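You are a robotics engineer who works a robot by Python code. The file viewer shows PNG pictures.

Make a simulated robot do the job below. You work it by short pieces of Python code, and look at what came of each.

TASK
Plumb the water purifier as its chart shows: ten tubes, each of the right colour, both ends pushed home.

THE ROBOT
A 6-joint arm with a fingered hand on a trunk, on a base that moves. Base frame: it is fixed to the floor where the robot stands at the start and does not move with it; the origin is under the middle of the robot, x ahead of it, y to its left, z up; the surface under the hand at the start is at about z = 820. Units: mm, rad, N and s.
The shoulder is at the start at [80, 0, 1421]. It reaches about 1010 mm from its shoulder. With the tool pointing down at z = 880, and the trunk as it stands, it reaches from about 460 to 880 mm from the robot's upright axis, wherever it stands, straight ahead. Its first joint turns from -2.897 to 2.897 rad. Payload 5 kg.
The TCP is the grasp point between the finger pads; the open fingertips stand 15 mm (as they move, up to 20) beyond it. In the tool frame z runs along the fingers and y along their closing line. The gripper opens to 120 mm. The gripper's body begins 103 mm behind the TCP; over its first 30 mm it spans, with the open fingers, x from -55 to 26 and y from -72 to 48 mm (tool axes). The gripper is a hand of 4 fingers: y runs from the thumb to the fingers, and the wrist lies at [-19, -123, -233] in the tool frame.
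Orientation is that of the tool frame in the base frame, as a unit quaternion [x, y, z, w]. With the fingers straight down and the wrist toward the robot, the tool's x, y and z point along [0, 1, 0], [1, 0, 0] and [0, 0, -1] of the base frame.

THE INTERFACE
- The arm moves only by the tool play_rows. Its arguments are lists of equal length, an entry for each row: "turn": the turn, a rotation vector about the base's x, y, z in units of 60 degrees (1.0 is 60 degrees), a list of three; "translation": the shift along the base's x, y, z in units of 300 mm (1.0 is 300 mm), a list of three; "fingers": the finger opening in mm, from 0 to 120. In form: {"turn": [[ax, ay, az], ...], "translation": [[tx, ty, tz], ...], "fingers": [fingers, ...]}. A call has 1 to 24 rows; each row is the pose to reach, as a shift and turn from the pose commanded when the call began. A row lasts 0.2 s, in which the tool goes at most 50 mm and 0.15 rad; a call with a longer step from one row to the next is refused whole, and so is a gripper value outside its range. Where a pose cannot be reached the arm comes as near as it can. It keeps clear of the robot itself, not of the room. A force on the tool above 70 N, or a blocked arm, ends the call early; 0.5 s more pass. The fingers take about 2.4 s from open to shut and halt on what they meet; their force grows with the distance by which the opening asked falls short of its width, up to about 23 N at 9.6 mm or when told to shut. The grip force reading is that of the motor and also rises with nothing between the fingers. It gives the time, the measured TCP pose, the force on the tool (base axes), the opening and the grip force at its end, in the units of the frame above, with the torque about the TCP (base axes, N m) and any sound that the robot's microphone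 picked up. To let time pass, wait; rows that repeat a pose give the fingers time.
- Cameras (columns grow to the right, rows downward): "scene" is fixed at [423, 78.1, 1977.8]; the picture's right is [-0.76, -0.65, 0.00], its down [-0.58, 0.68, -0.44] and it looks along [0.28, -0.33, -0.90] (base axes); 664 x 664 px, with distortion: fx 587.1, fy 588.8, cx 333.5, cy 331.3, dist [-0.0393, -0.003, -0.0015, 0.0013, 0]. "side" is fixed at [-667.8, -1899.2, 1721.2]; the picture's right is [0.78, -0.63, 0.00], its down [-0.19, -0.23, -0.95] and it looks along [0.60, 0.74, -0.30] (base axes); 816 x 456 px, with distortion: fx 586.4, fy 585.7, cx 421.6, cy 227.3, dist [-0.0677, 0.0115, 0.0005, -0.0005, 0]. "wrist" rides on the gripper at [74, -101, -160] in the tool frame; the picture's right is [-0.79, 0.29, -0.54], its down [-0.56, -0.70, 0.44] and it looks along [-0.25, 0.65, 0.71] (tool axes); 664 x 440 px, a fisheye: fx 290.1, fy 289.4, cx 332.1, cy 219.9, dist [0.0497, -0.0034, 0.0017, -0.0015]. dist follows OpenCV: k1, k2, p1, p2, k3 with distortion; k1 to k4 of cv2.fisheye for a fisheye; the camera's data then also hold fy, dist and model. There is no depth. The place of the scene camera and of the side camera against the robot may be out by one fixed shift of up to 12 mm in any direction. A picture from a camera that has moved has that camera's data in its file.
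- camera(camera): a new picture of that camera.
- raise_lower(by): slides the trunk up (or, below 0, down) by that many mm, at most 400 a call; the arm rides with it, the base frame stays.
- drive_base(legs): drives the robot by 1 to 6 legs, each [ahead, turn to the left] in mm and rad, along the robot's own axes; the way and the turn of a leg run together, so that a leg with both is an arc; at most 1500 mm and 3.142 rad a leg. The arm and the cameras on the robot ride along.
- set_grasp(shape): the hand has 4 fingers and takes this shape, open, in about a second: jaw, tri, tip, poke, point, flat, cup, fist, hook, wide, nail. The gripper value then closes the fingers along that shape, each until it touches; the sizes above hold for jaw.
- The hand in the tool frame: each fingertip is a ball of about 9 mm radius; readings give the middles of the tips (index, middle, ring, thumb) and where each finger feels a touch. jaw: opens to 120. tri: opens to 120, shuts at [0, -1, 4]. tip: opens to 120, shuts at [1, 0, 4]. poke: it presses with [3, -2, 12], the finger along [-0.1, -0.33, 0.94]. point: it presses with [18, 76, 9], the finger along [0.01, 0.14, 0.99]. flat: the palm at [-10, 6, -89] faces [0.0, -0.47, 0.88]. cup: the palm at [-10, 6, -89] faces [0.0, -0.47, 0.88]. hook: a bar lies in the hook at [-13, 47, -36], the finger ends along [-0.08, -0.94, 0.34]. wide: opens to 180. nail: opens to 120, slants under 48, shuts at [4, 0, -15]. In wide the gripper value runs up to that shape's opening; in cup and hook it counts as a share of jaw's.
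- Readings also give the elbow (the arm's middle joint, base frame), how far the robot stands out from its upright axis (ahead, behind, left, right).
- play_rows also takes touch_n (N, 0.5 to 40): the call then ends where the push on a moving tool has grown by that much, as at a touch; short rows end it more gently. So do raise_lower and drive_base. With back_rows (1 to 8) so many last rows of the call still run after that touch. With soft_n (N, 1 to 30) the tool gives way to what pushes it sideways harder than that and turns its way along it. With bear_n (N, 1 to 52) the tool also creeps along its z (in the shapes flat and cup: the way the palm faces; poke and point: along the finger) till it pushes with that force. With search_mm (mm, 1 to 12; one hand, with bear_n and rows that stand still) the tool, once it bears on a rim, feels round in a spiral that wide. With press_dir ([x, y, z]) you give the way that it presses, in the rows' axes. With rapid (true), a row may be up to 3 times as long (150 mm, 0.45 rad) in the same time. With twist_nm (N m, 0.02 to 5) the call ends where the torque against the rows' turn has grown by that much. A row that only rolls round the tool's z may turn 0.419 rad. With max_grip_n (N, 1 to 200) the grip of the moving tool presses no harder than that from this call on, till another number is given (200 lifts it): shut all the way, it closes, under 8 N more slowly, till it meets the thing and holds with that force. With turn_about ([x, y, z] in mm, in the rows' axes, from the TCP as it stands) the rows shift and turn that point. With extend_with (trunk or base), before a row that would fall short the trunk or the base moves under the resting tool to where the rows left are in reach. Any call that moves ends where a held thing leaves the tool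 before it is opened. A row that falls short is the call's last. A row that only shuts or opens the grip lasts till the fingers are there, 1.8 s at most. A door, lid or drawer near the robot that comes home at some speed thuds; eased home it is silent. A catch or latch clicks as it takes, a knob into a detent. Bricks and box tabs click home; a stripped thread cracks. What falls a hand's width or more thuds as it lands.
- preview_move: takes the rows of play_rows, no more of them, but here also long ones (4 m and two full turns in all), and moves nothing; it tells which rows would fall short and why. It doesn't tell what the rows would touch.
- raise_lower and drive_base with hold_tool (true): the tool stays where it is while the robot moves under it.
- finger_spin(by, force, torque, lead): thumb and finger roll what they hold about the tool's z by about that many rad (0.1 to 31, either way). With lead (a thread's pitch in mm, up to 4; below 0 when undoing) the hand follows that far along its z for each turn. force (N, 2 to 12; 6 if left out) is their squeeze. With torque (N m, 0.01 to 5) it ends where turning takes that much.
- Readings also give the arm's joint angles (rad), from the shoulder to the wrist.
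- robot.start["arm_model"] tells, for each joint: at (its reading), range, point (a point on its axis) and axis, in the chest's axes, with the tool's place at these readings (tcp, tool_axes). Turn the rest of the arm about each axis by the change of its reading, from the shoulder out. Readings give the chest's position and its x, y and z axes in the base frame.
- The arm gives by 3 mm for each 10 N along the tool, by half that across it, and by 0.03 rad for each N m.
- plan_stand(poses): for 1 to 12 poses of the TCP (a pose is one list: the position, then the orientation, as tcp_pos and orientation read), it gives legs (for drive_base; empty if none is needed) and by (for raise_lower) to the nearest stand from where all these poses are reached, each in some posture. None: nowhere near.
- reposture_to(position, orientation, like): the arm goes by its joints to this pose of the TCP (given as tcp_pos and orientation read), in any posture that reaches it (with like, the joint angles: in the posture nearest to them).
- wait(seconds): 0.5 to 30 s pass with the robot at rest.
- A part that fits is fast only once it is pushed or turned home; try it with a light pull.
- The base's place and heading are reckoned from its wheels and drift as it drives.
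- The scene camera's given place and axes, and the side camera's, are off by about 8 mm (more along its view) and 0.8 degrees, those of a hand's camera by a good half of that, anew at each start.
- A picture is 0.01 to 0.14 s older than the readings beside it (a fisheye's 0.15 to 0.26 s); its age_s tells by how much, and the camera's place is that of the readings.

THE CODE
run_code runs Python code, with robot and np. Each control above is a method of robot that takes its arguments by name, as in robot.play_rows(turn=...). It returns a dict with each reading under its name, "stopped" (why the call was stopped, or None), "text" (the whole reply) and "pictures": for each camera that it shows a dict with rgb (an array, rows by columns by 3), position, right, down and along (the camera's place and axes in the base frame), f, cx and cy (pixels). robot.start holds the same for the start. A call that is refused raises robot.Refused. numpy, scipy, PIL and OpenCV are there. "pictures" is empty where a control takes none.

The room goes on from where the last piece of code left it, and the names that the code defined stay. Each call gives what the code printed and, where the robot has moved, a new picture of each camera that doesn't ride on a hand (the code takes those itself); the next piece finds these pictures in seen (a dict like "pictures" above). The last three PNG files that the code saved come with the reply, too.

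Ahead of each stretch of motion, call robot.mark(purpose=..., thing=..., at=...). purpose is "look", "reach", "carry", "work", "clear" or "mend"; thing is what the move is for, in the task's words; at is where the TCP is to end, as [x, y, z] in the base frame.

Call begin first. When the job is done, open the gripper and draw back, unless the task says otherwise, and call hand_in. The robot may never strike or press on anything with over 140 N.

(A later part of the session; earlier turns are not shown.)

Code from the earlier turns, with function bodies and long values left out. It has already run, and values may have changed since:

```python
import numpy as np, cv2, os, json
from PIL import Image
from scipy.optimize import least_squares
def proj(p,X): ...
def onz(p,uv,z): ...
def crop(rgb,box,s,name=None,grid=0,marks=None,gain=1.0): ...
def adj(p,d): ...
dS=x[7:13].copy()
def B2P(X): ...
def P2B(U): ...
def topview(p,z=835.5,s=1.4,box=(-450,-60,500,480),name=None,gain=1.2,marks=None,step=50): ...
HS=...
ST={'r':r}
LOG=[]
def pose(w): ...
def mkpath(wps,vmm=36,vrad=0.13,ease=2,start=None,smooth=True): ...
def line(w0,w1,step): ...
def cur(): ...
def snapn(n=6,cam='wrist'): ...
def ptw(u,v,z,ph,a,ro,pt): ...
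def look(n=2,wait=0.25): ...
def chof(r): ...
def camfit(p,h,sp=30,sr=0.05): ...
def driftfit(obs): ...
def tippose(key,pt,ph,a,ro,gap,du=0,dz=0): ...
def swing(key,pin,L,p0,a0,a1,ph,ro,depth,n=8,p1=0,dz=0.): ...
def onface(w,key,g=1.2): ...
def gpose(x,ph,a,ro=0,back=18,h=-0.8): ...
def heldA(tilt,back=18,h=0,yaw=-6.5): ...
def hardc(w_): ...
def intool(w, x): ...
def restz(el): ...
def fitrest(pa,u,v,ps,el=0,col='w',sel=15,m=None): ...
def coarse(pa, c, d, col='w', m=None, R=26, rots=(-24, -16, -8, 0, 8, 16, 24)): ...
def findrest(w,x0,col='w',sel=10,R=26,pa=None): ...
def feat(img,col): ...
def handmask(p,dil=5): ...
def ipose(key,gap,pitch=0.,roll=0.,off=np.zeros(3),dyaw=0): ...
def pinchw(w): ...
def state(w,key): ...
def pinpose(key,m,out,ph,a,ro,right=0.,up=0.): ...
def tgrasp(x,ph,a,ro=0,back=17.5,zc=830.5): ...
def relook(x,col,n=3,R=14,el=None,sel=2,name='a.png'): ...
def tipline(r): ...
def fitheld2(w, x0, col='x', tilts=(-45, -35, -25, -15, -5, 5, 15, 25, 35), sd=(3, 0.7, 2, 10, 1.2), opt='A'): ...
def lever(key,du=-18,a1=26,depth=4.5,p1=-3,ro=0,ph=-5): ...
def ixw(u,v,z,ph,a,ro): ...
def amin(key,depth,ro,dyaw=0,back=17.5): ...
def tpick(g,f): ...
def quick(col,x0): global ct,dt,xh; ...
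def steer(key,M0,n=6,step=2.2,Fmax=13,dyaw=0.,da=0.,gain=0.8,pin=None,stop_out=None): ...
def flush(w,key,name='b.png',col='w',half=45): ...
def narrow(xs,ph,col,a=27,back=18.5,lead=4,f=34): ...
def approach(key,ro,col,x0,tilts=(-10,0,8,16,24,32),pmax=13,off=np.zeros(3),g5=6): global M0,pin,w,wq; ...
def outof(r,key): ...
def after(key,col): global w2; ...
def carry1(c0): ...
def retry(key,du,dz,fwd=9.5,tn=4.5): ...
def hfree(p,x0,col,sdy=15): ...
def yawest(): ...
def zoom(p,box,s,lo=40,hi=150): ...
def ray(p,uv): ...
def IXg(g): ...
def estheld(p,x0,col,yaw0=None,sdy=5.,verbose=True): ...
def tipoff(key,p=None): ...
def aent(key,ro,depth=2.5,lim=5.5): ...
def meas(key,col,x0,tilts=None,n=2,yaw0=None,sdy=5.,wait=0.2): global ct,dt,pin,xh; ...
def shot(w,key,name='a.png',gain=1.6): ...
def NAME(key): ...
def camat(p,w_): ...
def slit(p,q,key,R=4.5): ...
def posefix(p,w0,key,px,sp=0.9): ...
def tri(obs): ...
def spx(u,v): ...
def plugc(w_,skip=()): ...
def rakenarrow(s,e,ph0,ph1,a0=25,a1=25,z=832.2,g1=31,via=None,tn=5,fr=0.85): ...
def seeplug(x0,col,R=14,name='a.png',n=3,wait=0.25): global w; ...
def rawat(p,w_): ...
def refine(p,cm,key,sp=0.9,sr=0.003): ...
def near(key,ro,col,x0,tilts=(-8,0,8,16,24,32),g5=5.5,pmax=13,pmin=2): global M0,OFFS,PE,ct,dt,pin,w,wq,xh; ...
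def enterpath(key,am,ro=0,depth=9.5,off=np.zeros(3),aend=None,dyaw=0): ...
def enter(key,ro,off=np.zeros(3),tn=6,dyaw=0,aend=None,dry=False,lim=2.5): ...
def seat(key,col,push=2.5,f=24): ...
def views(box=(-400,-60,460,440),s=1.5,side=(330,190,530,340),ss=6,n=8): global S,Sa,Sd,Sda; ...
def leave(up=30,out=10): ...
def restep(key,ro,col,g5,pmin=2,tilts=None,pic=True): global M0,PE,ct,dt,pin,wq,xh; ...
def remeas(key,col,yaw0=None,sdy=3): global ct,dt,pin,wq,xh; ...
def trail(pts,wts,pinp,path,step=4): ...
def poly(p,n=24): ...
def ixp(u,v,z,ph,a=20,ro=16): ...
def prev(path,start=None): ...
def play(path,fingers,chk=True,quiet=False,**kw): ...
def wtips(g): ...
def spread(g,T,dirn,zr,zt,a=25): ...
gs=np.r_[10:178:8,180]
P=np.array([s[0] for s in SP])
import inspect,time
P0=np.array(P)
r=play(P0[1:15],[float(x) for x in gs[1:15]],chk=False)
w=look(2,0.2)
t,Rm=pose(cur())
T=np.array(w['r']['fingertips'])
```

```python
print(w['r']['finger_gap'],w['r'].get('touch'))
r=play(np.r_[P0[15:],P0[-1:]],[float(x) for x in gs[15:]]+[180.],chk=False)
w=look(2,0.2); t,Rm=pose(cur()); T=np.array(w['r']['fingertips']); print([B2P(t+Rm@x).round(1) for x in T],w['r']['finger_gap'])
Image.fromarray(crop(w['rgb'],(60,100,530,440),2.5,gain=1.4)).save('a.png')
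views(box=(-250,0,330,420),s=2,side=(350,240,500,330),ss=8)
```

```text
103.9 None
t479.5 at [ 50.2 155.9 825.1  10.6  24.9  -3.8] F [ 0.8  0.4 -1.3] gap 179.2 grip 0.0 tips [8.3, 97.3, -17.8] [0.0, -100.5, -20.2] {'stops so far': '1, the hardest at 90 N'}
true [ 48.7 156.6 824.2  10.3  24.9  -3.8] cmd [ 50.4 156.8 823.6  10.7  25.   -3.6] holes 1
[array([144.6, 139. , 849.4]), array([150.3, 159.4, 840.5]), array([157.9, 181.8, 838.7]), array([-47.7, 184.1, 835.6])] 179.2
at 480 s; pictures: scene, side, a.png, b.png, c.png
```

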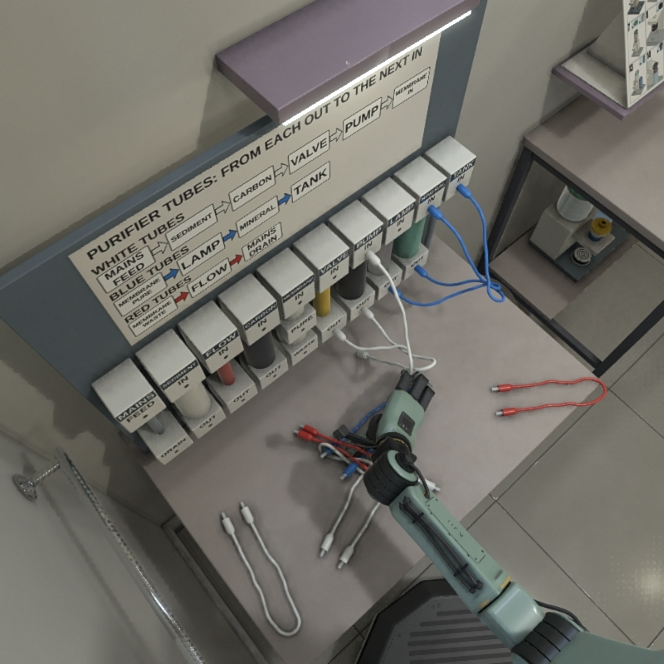

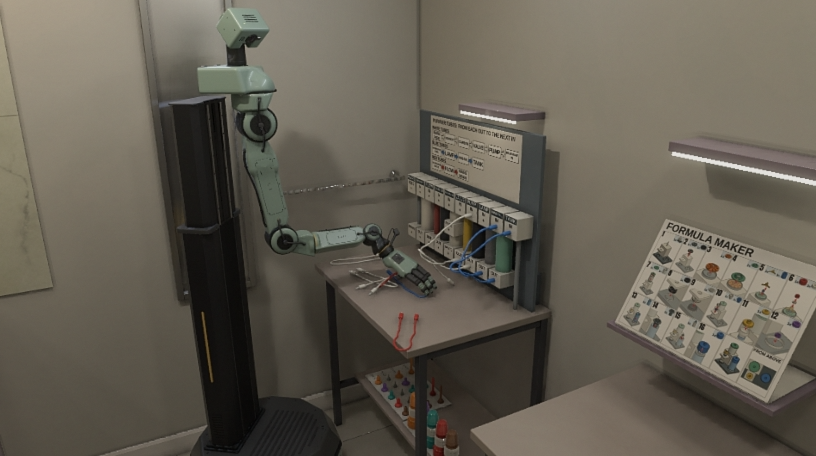

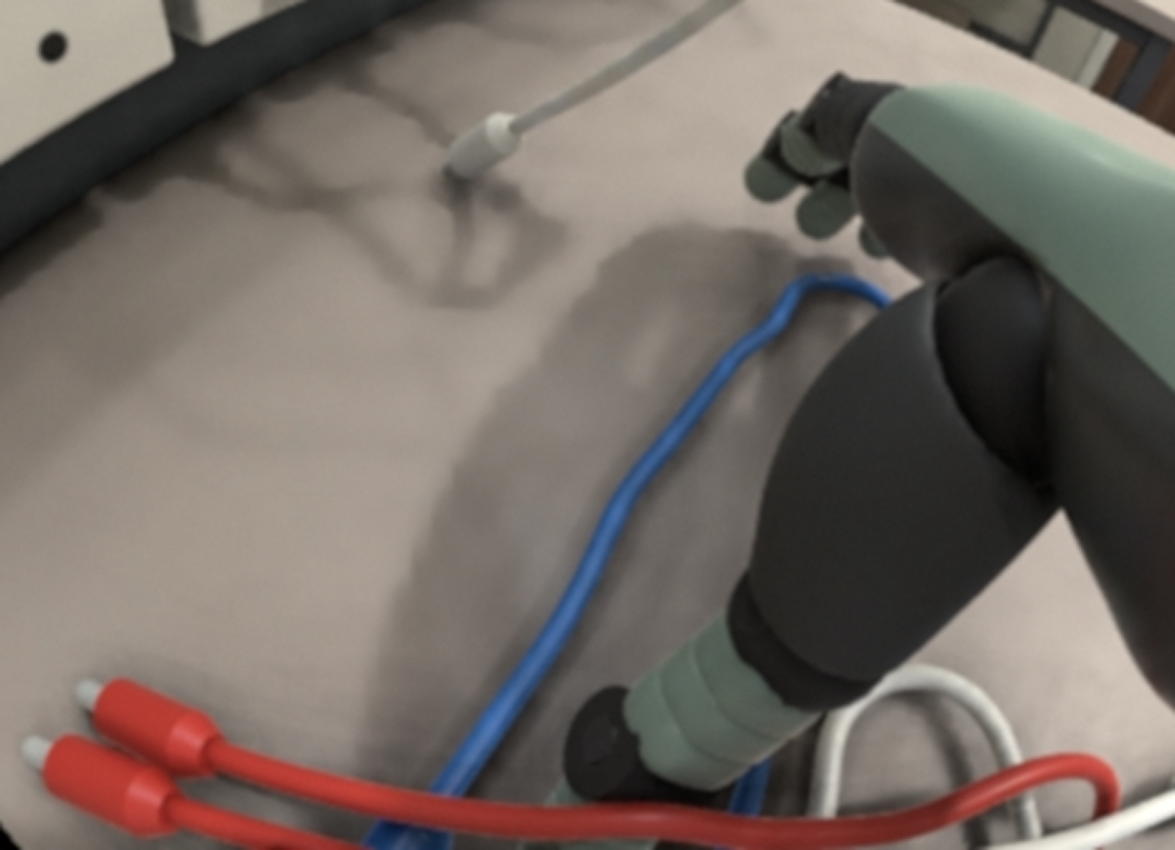

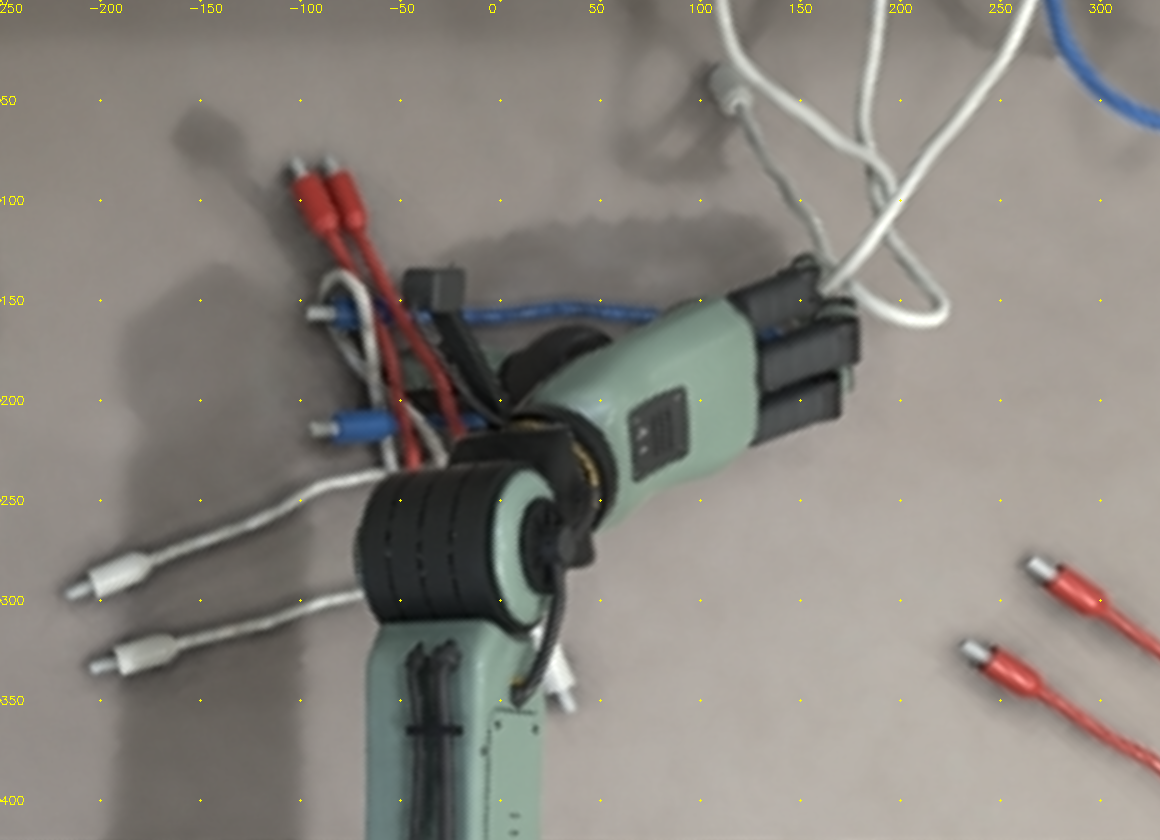

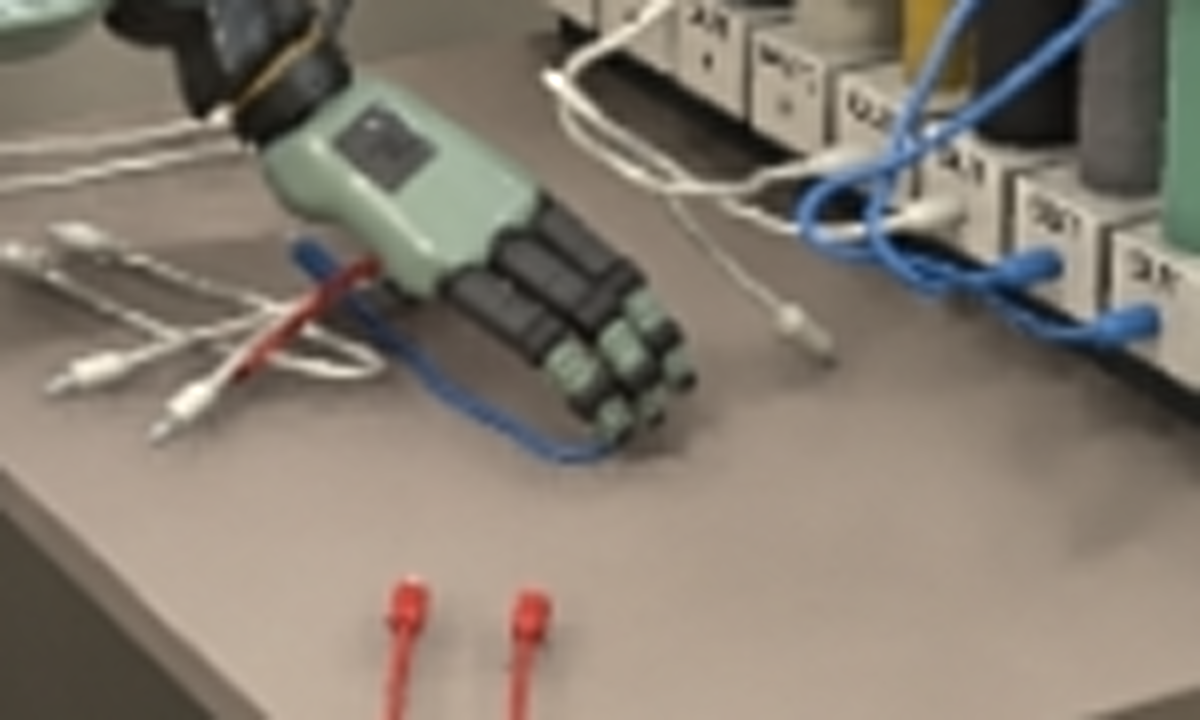

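```python
S=snapn(16,'scene'); Sa=adj(S,dS); topview(Sa,z=832,s=5,box=(-140,60,60,280),name='b.png',gain=1.4)
Image.fromarray(np.clip(cv2.resize(w['rgb'],None,fx=2,fy=2,interpolation=cv2.INTER_CUBIC)*1.3,0,255).astype(np.uint8)).save('a.png')
Sd=snapn(16,'side'); Image.fromarray(crop(Sd['rgb'],(350,255,440,305),13,gain=1.6)).save('c.png')
```

```text
at 480 s; pictures: b.png, a.png, c.png
```

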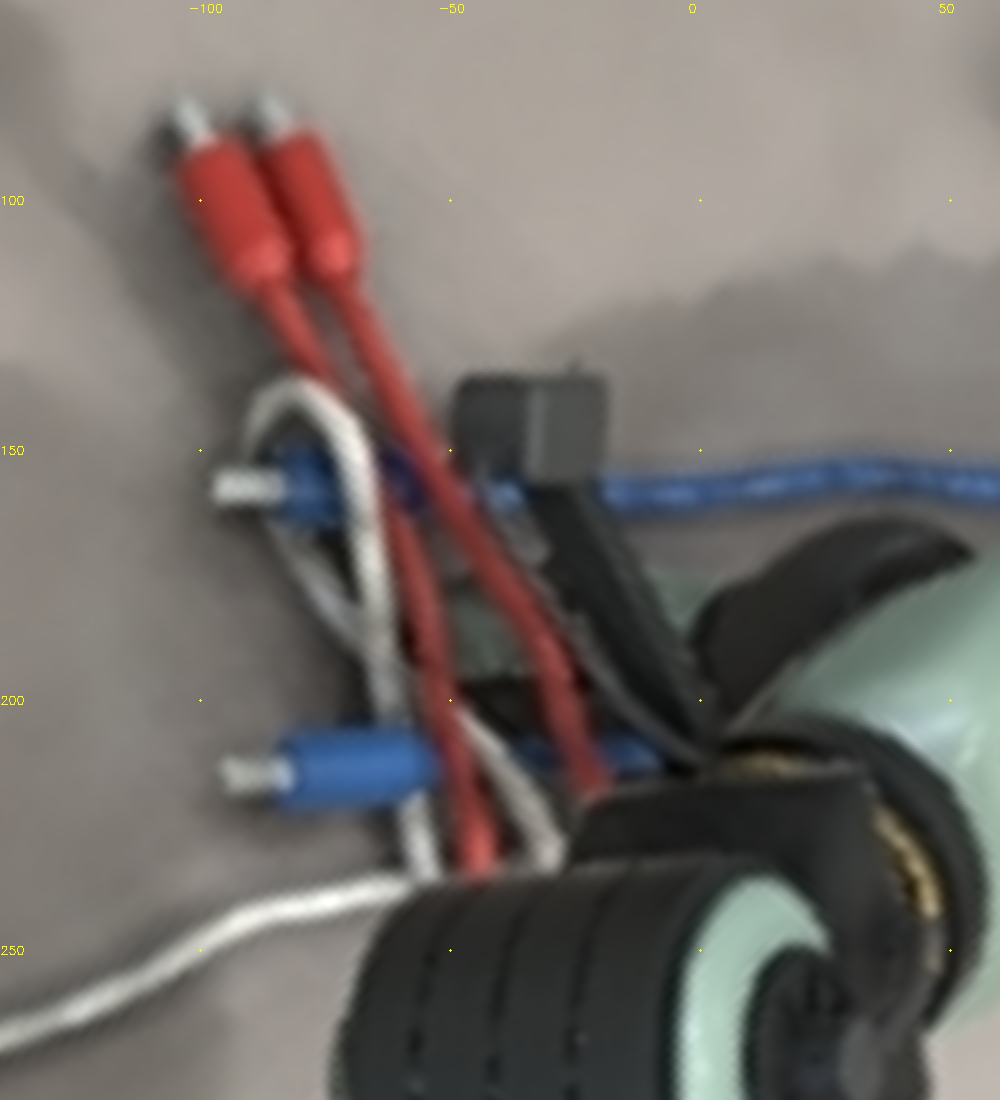

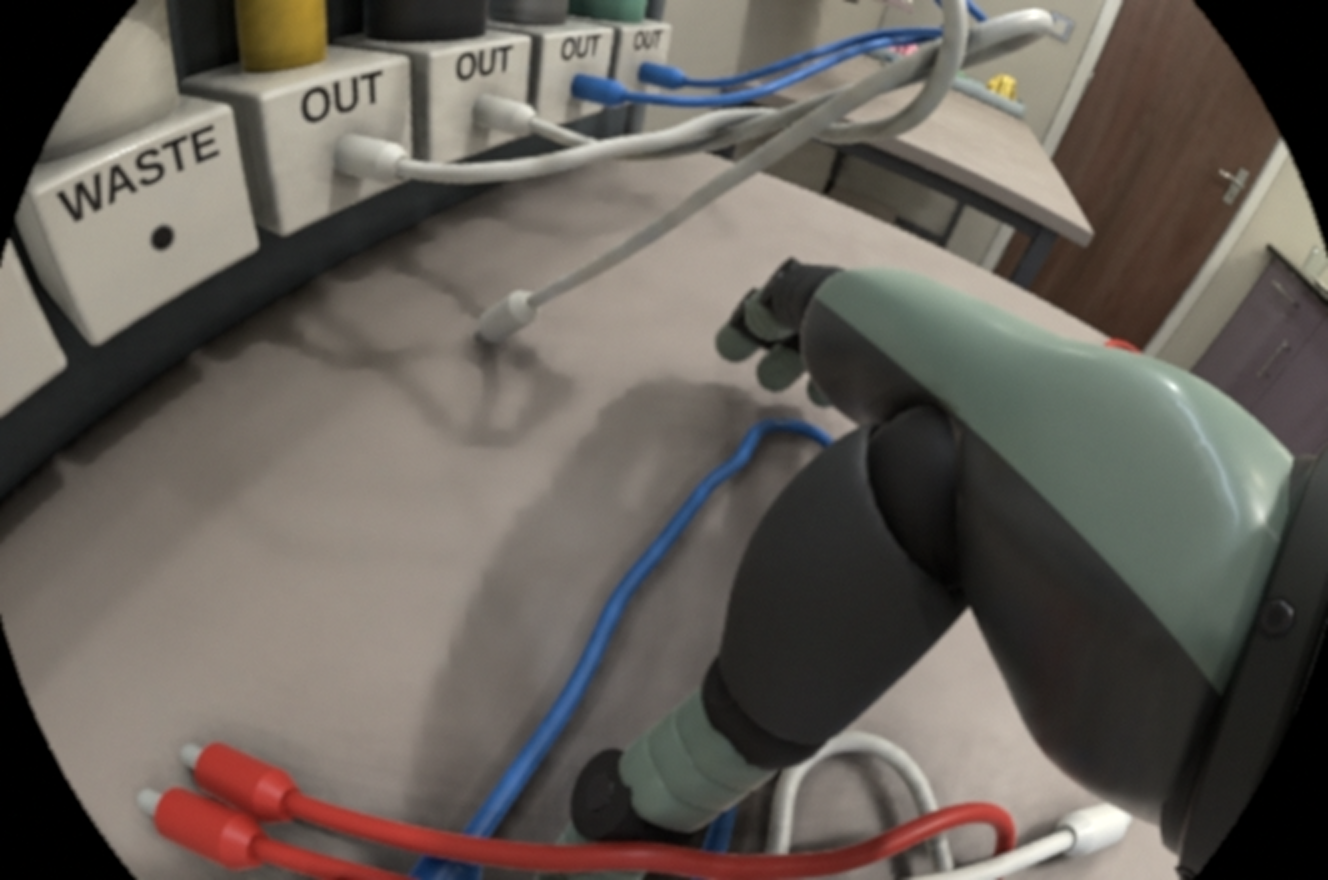

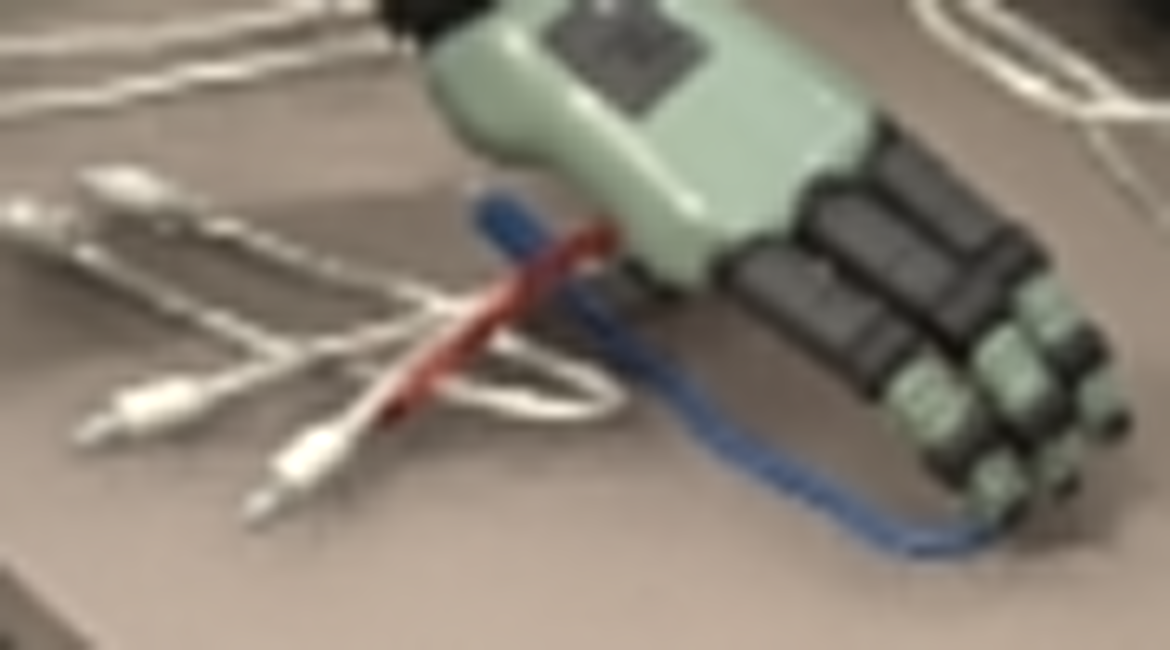

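```python
print(w['r']['fingertips'],w['r'].get('touch'))
for l in LOG[-4:]: print(l['finger_gap'],l['fingertips'])
pa=w['cam']
pix=np.array([[780,426],[757,440],[810,431],[828,442],[740,462],[700,497],[620,600],[550,735],[482,828]])/2
print(B2P(onz(pa,pix,823)).round(1))
t,Rm=pose(w['true']); T=np.array(w['r']['fingertips']); print([B2P(t+Rm@x).round(1) for x in T])
print(proj(pa,np.array([t+Rm@x for x in T]))*2)
```

```text
[[8.3, 97.3, -17.8], [-14.6, 98.6, -18.6], [-36.7, 101.7, -26.7], [0.0, -100.5, -20.2]] None
9.0 [[7.3, 13.6, 5.0], [-14.4, 13.8, 4.8], [-36.0, 15.3, 1.2], [-0.6, -14.2, 3.2]]
8.4 [[7.9, 13.6, 5.4], [-14.4, 13.8, 4.8], [-35.8, 14.4, 0.1], [0.6, -14.9, 4.5]]
103.9 [[8.0, 58.7, 4.9], [-13.7, 64.4, 4.1], [-36.7, 65.0, -0.4], [1.1, -65.7, 3.1]]
179.2 [[8.3, 97.3, -17.8], [-14.6, 98.6, -18.6], [-36.7, 101.7, -26.7], [0.0, -100.5, -20.2]]
[[139.8 171.1 823. ]
 [125.3 165.3 823. ]
 [145.6 183.9 823. ]
 [144.2 193.1 823. ]
 [109.3 163.6 823. ]
 [ 83.8 157.2 823. ]
 [ 30.9 152.8 823. ]
 [-17.4 157.3 823. ]
 [-49.2 155.9 823. ]]
[array([142.9, 139.4, 850.3]), array([148.5, 159.8, 841.4]), array([155.9, 182.3, 839.7]), array([-49.7, 183.2, 835.9])]
[[733.14 343.37]
 [775.55 372.95]
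 [825.97 389.31]
 [574.98 884.79]]
at 480 s; pictures: none, as the robot has not moved
```

```python
def spread2(th,rg,T,v_r,zr,zt,a=25):
    def f(x):
        w_=ptw(T[0],T[1],zt,x[0],a,x[1],th); t,R=pose(w_); q=B2P(t+R@rg); return [q[1]-v_r,q[2]-zr]
    x=least_squares(f,[12,-4]).x; w_=ptw(T[0],T[1],zt,x[0],a,x[1],th); t,R=pose(w_); return w_,B2P(t+R@rg)
ST['cmd']=w['true'].copy()
thF,rgF=np.array([0,-100.5,-20.2]),np.array([-36.7,101.7,-26.7])
th1,rg1=np.array([0,-84.,-6.3]),np.array([-36,86,-10.])
A_,q=spread2(th1,rg1,(-48,184),184,839,834.5); print(A_.round(1),q.round(1))
c0=cur(); pth=[c0+(A_-c0)*k for k in (0.2,0.45,0.7,0.9,1,1)]
r=play(pth,[170,162,154,149,149,149],chk=False)
t,Rm=pose(cur()); T=np.array(r['fingertips']); print(T,[B2P(t+Rm@x).round(1) for x in T])
w=look(2,0.2); pa=w['cam']
Image.fromarray(crop(w['rgb'],(160,120,500,440),3.5,gain=1.4)).save('a.png')
```

```text
[ 34.  164.8 836.9  11.3  25.   -5.5] [125.8 184.  839. ]
t481.4 at [ 33.3 165.8 837.8  11.5  25.1  -5.5] F [-0.5  1.1 -0.4] gap 149.9 grip 0.0 tips [8.0, 82.7, -4.8] [0.5, -84.9, -6.5] {'stops so far': '1, the hardest at 90 N'}
[[  8.   82.7  -4.8]
 [-14.5  82.7  -3.2]
 [-36.   82.3  -7.8]
 [  0.5 -84.9  -6.5]] [array([112.9, 143.7, 852.5]), array([117.9, 162.8, 841.6]), array([122.1, 183.8, 836.7]), array([-49. , 183.8, 834.8])]
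true [ 34.1 165.8 836.6  11.4  25.   -5.5] cmd [ 34.  164.8 836.9  11.3  25.   -5.5] holes 1
at 481 s; pictures: scene, side, a.png
```

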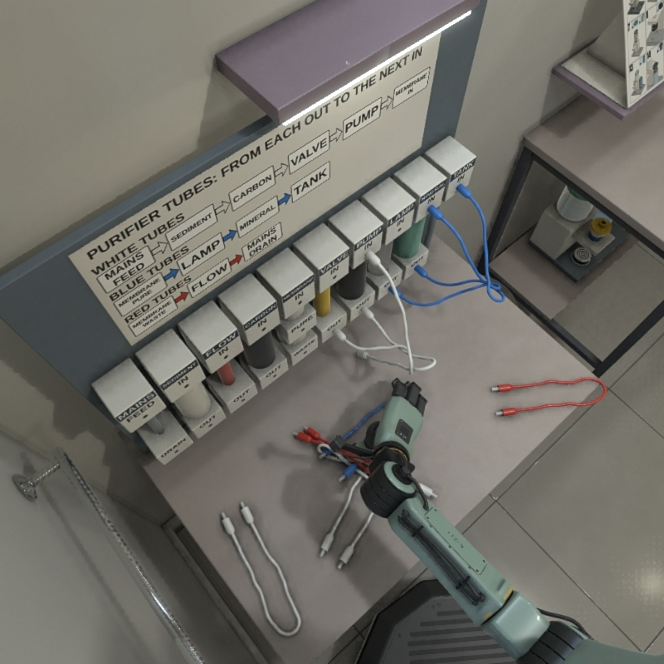

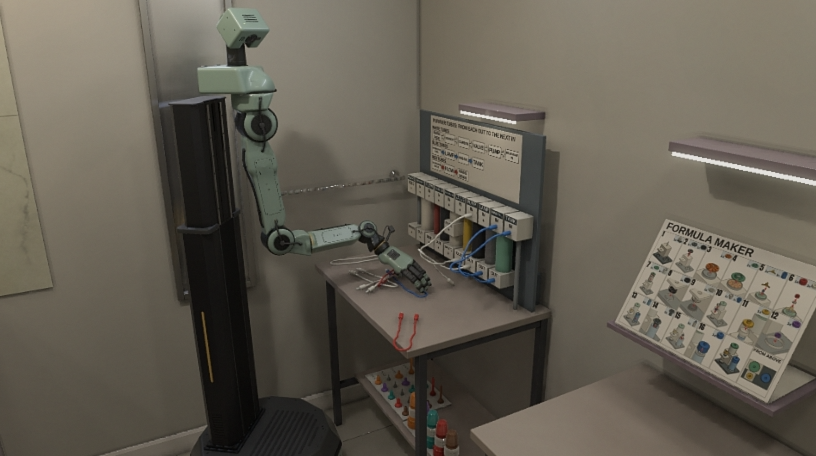

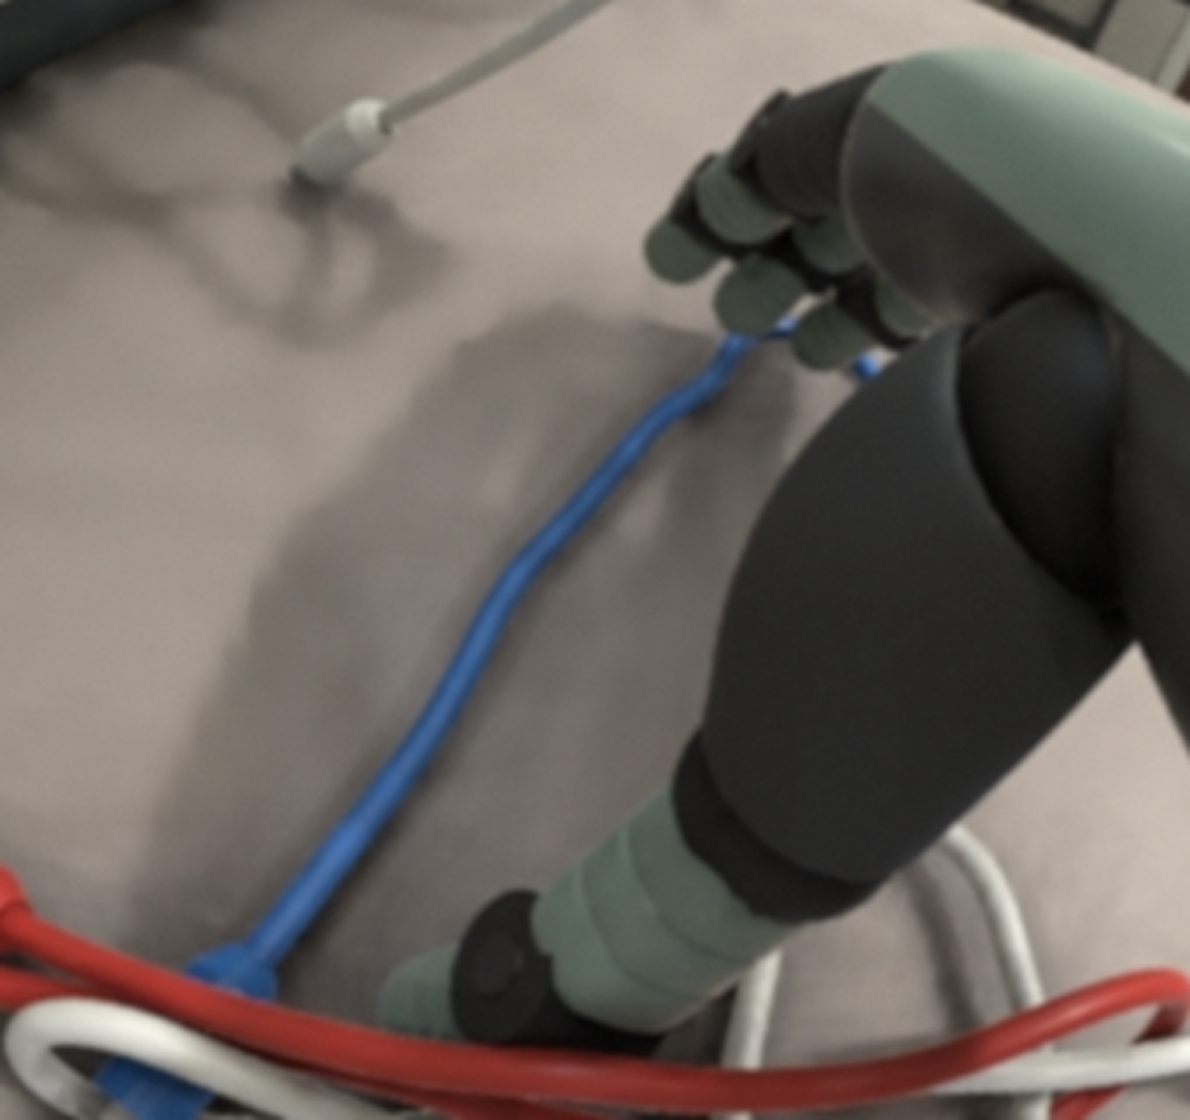

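```python
ST['cmd']=w['true'].copy()
th1,rg1=T[3],T[2]
pth=[];fs=[]
A_,q=spread2(th1,rg1,(-48.5,184),184,830.6,833); c0=cur(); pth+=[c0+(A_-c0)*.5,A_]; fs+=[149,149]
for k in np.linspace(0,1,8)[1:]:
    th=th1+(thF-th1)*k; rg=rg1+(rgF-rg1)*k; ut=-48.5-21*max(0,(k-0.25)/0.75)
    A_,q=spread2(th,rg,(ut,184),184,830.6,833); pth.append(A_); fs.append(149+31*k); print(A_.round(1),q.round(1))
pth.append(A_); fs.append(180.)
r=play(pth,fs,chk=False)
w=look(2,0.2); t,Rm=pose(w['true']); T=np.array(r['fingertips']); print([B2P(t+Rm@x).round(1) for x in T])
Image.fromarray(crop(w['rgb'],(60,100,530,440),2.5,gain=1.4)).save('a.png')
S=snapn(12,'scene'); Sa=adj(S,dS); topview(Sa,z=832,s=3,box=(-200,40,200,380),name='b.png',gain=1.4)
Sd=snapn(12,'side'); Image.fromarray(crop(Sd['rgb'],(350,255,440,305),13,gain=1.6)).save('c.png')
```

```text
[ 36.7 164.  830.8  11.1  25.   -3.7] [127.5 184.  830.6]
[ 37.9 163.  828.7  10.9  25.   -3.4] [131.4 184.  830.6]
[ 36.  162.  826.6  10.7  25.   -3.1] [132.4 184.  830.6]
[ 34.2 160.9 824.5  10.6  25.   -2.8] [133.3 184.  830.6]
[ 32.3 159.9 822.5  10.4  25.   -2.5] [134.2 184.  830.6]
[ 30.4 158.9 820.4  10.2  25.   -2.3] [135.1 184.  830.6]
[ 28.5 157.9 818.3  10.1  25.   -2. ] [136.1 184.  830.6]
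t483.9 at [ 30.5 157.8 819.9  10.2  25.   -2.2] F [-1.2  0.6  1. ] gap 179.7 grip 0.0 tips [8.2, 98.9, -20.2] [-0.5, -100.3, -19.2] {'stops so far': '1, the hardest at 90 N'}
true [ 28.6 157.7 818.2  10.3  25.2  -2.3] cmd [ 28.5 157.9 818.3  10.1  25.   -2. ] holes 1
[array([125.2, 141.4, 843.9]), array([129.9, 161.1, 833.7]), array([134.2, 181.6, 829.7]), array([-69.2, 184.2, 831.4])]
at 484 s; pictures: scene, side, a.png, b.png, c.png
```

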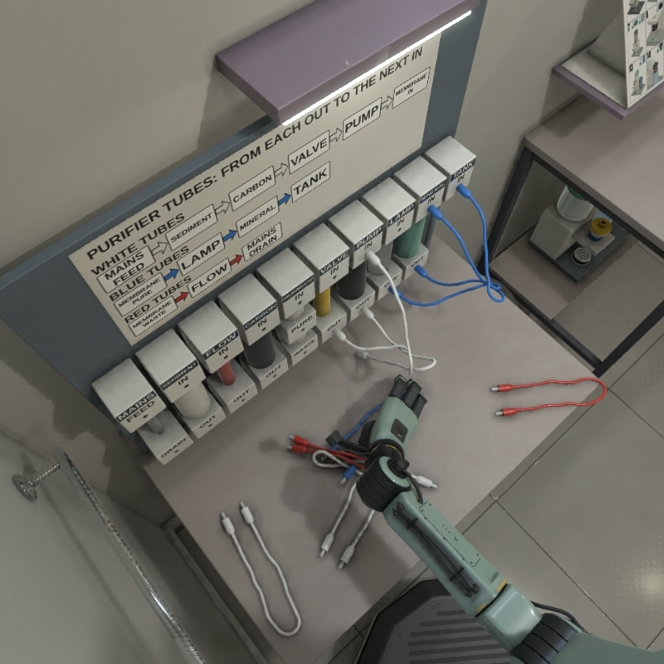

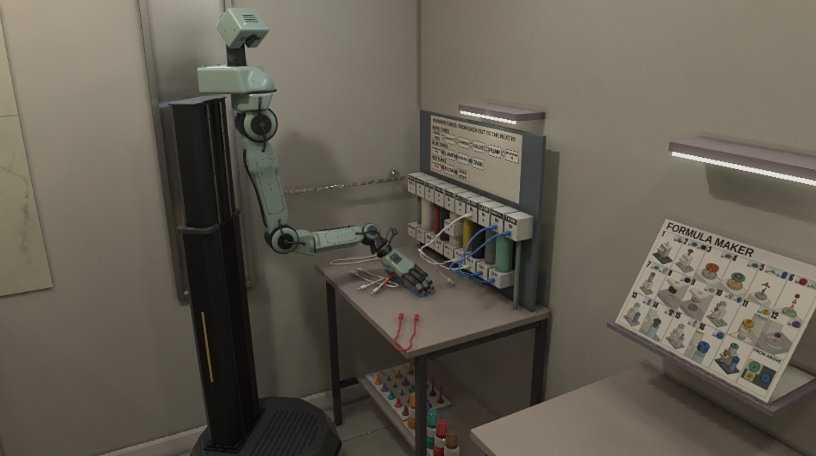

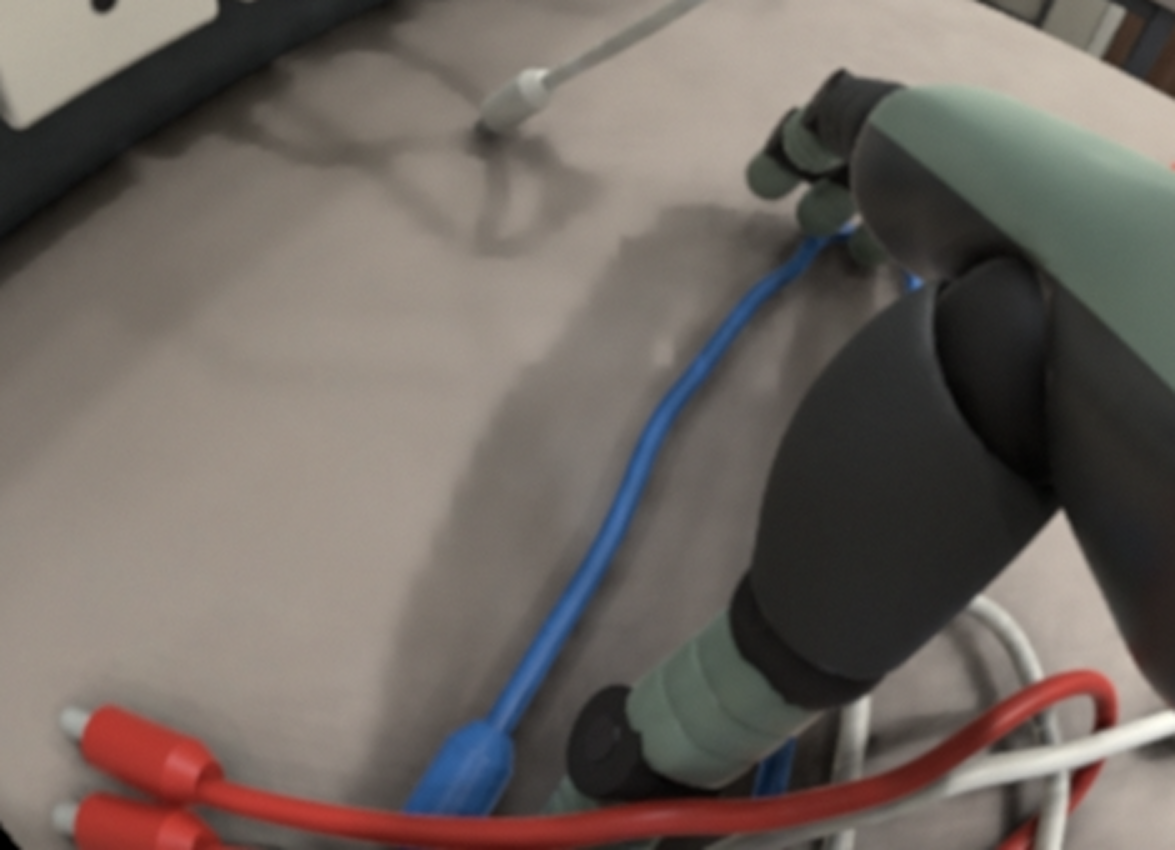

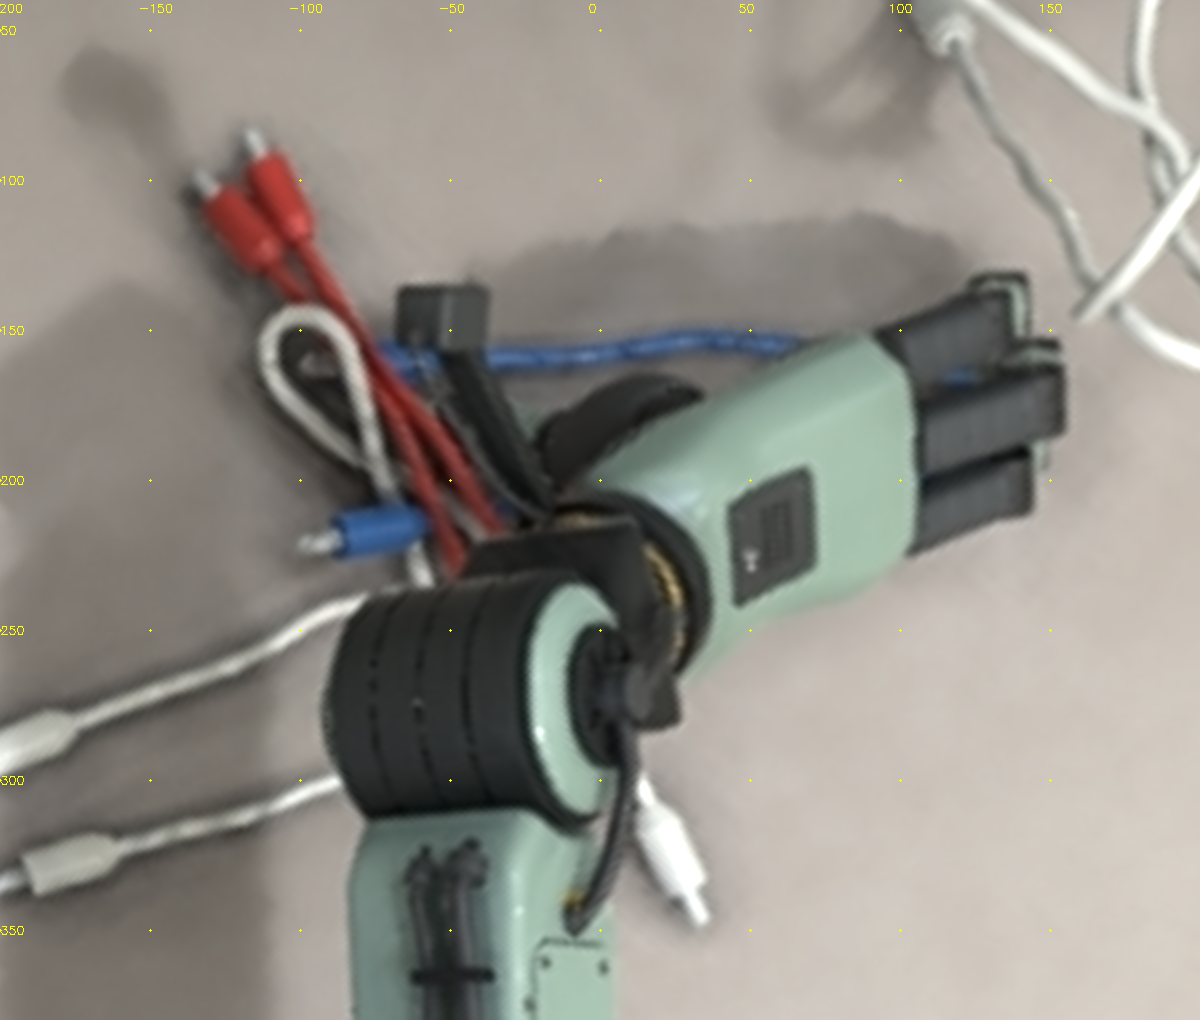

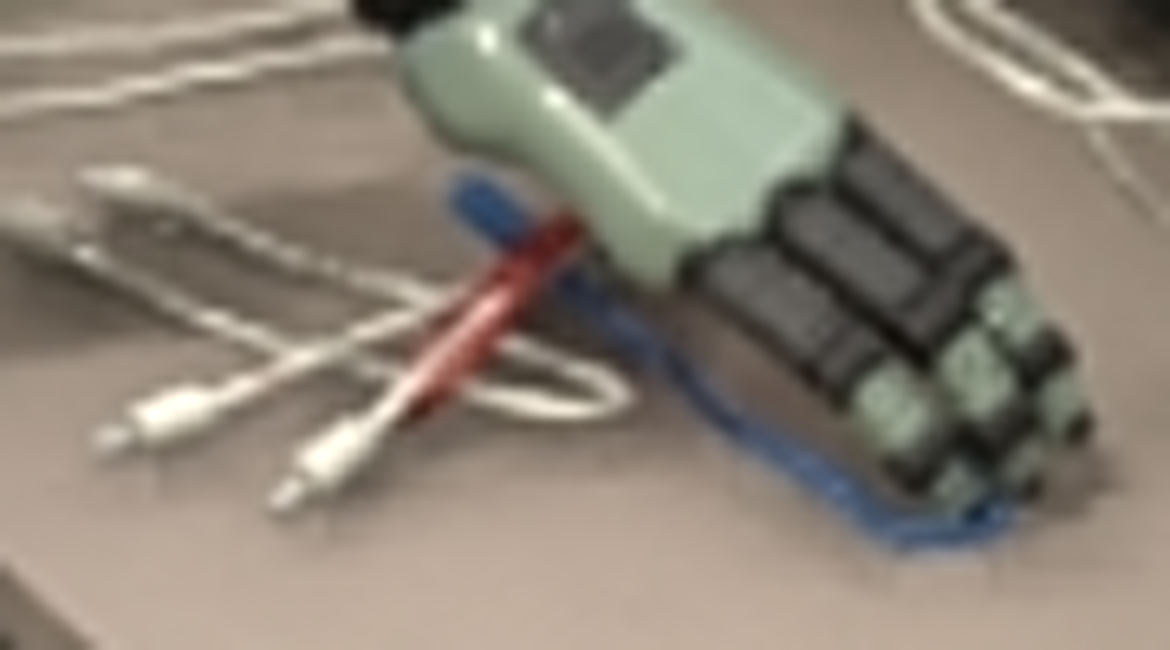

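```python
print(B2P(w['cam']['position']).round(0), T)
print(HS.round(0))
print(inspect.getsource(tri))
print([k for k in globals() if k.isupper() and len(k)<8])
```

```text
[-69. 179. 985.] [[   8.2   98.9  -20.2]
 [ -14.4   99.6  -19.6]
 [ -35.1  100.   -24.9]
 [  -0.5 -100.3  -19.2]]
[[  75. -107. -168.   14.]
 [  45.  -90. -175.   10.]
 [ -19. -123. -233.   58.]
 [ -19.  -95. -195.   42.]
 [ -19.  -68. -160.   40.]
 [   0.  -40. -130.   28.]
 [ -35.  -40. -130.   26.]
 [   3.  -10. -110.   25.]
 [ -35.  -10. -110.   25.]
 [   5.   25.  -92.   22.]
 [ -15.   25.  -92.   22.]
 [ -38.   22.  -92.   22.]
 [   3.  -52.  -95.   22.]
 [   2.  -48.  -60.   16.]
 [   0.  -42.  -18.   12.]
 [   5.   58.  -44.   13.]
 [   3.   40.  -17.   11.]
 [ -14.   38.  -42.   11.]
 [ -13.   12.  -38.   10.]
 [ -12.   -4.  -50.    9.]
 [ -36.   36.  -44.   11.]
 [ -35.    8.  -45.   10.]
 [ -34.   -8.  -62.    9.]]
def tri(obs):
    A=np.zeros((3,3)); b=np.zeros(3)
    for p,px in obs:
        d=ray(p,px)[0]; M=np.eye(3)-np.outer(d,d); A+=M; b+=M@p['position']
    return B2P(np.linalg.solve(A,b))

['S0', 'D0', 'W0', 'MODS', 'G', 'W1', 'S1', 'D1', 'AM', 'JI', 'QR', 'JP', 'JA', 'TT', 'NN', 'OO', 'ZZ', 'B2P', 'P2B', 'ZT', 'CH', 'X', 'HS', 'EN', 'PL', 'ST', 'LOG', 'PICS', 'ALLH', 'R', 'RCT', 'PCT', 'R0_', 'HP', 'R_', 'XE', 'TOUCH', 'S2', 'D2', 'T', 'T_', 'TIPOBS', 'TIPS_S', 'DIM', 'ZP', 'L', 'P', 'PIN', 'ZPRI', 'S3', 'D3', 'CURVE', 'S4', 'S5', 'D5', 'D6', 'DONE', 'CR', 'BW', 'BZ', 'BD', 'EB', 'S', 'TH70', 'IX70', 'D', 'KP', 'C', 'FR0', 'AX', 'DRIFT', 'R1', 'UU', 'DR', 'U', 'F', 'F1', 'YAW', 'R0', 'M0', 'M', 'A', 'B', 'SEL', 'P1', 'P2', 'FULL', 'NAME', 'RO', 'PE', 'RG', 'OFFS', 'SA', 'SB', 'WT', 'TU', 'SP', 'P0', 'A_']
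at 484 s; pictures: none, as the robot has not moved
```

```python
ST['cmd']=w['true'].copy(); RGt=T[2].copy()
def rgp(u,v,ph,ro,z=830.2): return ptw(u,v,z,ph,25,ro,RGt)
robot.mark(purpose='work',thing='blue tube: draw it out of the heap',at=P2B(rgp(280,228,25,0)[:3]).tolist())
pth=mkpath([rgp(165,186,10.3,-2.1),rgp(200,193,12,-1.8)],vmm=18,ease=1)
r=play(pth,180,chk=False)
S=snapn(10,'scene'); Sa=adj(S,dS); topview(Sa,z=832,s=2.6,box=(-200,40,280,400),name='b.png',gain=1.4)
w=look(2,0.1); Image.fromarray(crop(w['rgb'],(0,100,530,440),2.3,gain=1.4)).save('a.png')
```

```text
t485.8 at [ 93.4 172.  820.4  11.9  25.   -1.8] F [-1.  -0.7  1.5] gap 179.8 grip 0.1 tips [8.2, 98.9, -20.2] [-0.5, -100.3, -19.2] {'stops so far': '1, the hardest at 90 N'}
true [ 92.7 173.4 819.6  11.8  25.1  -2. ] cmd [ 93.7 172.3 819.3  12.   25.   -1.8] holes 0
at 486 s; pictures: scene, side, b.png, a.png
```

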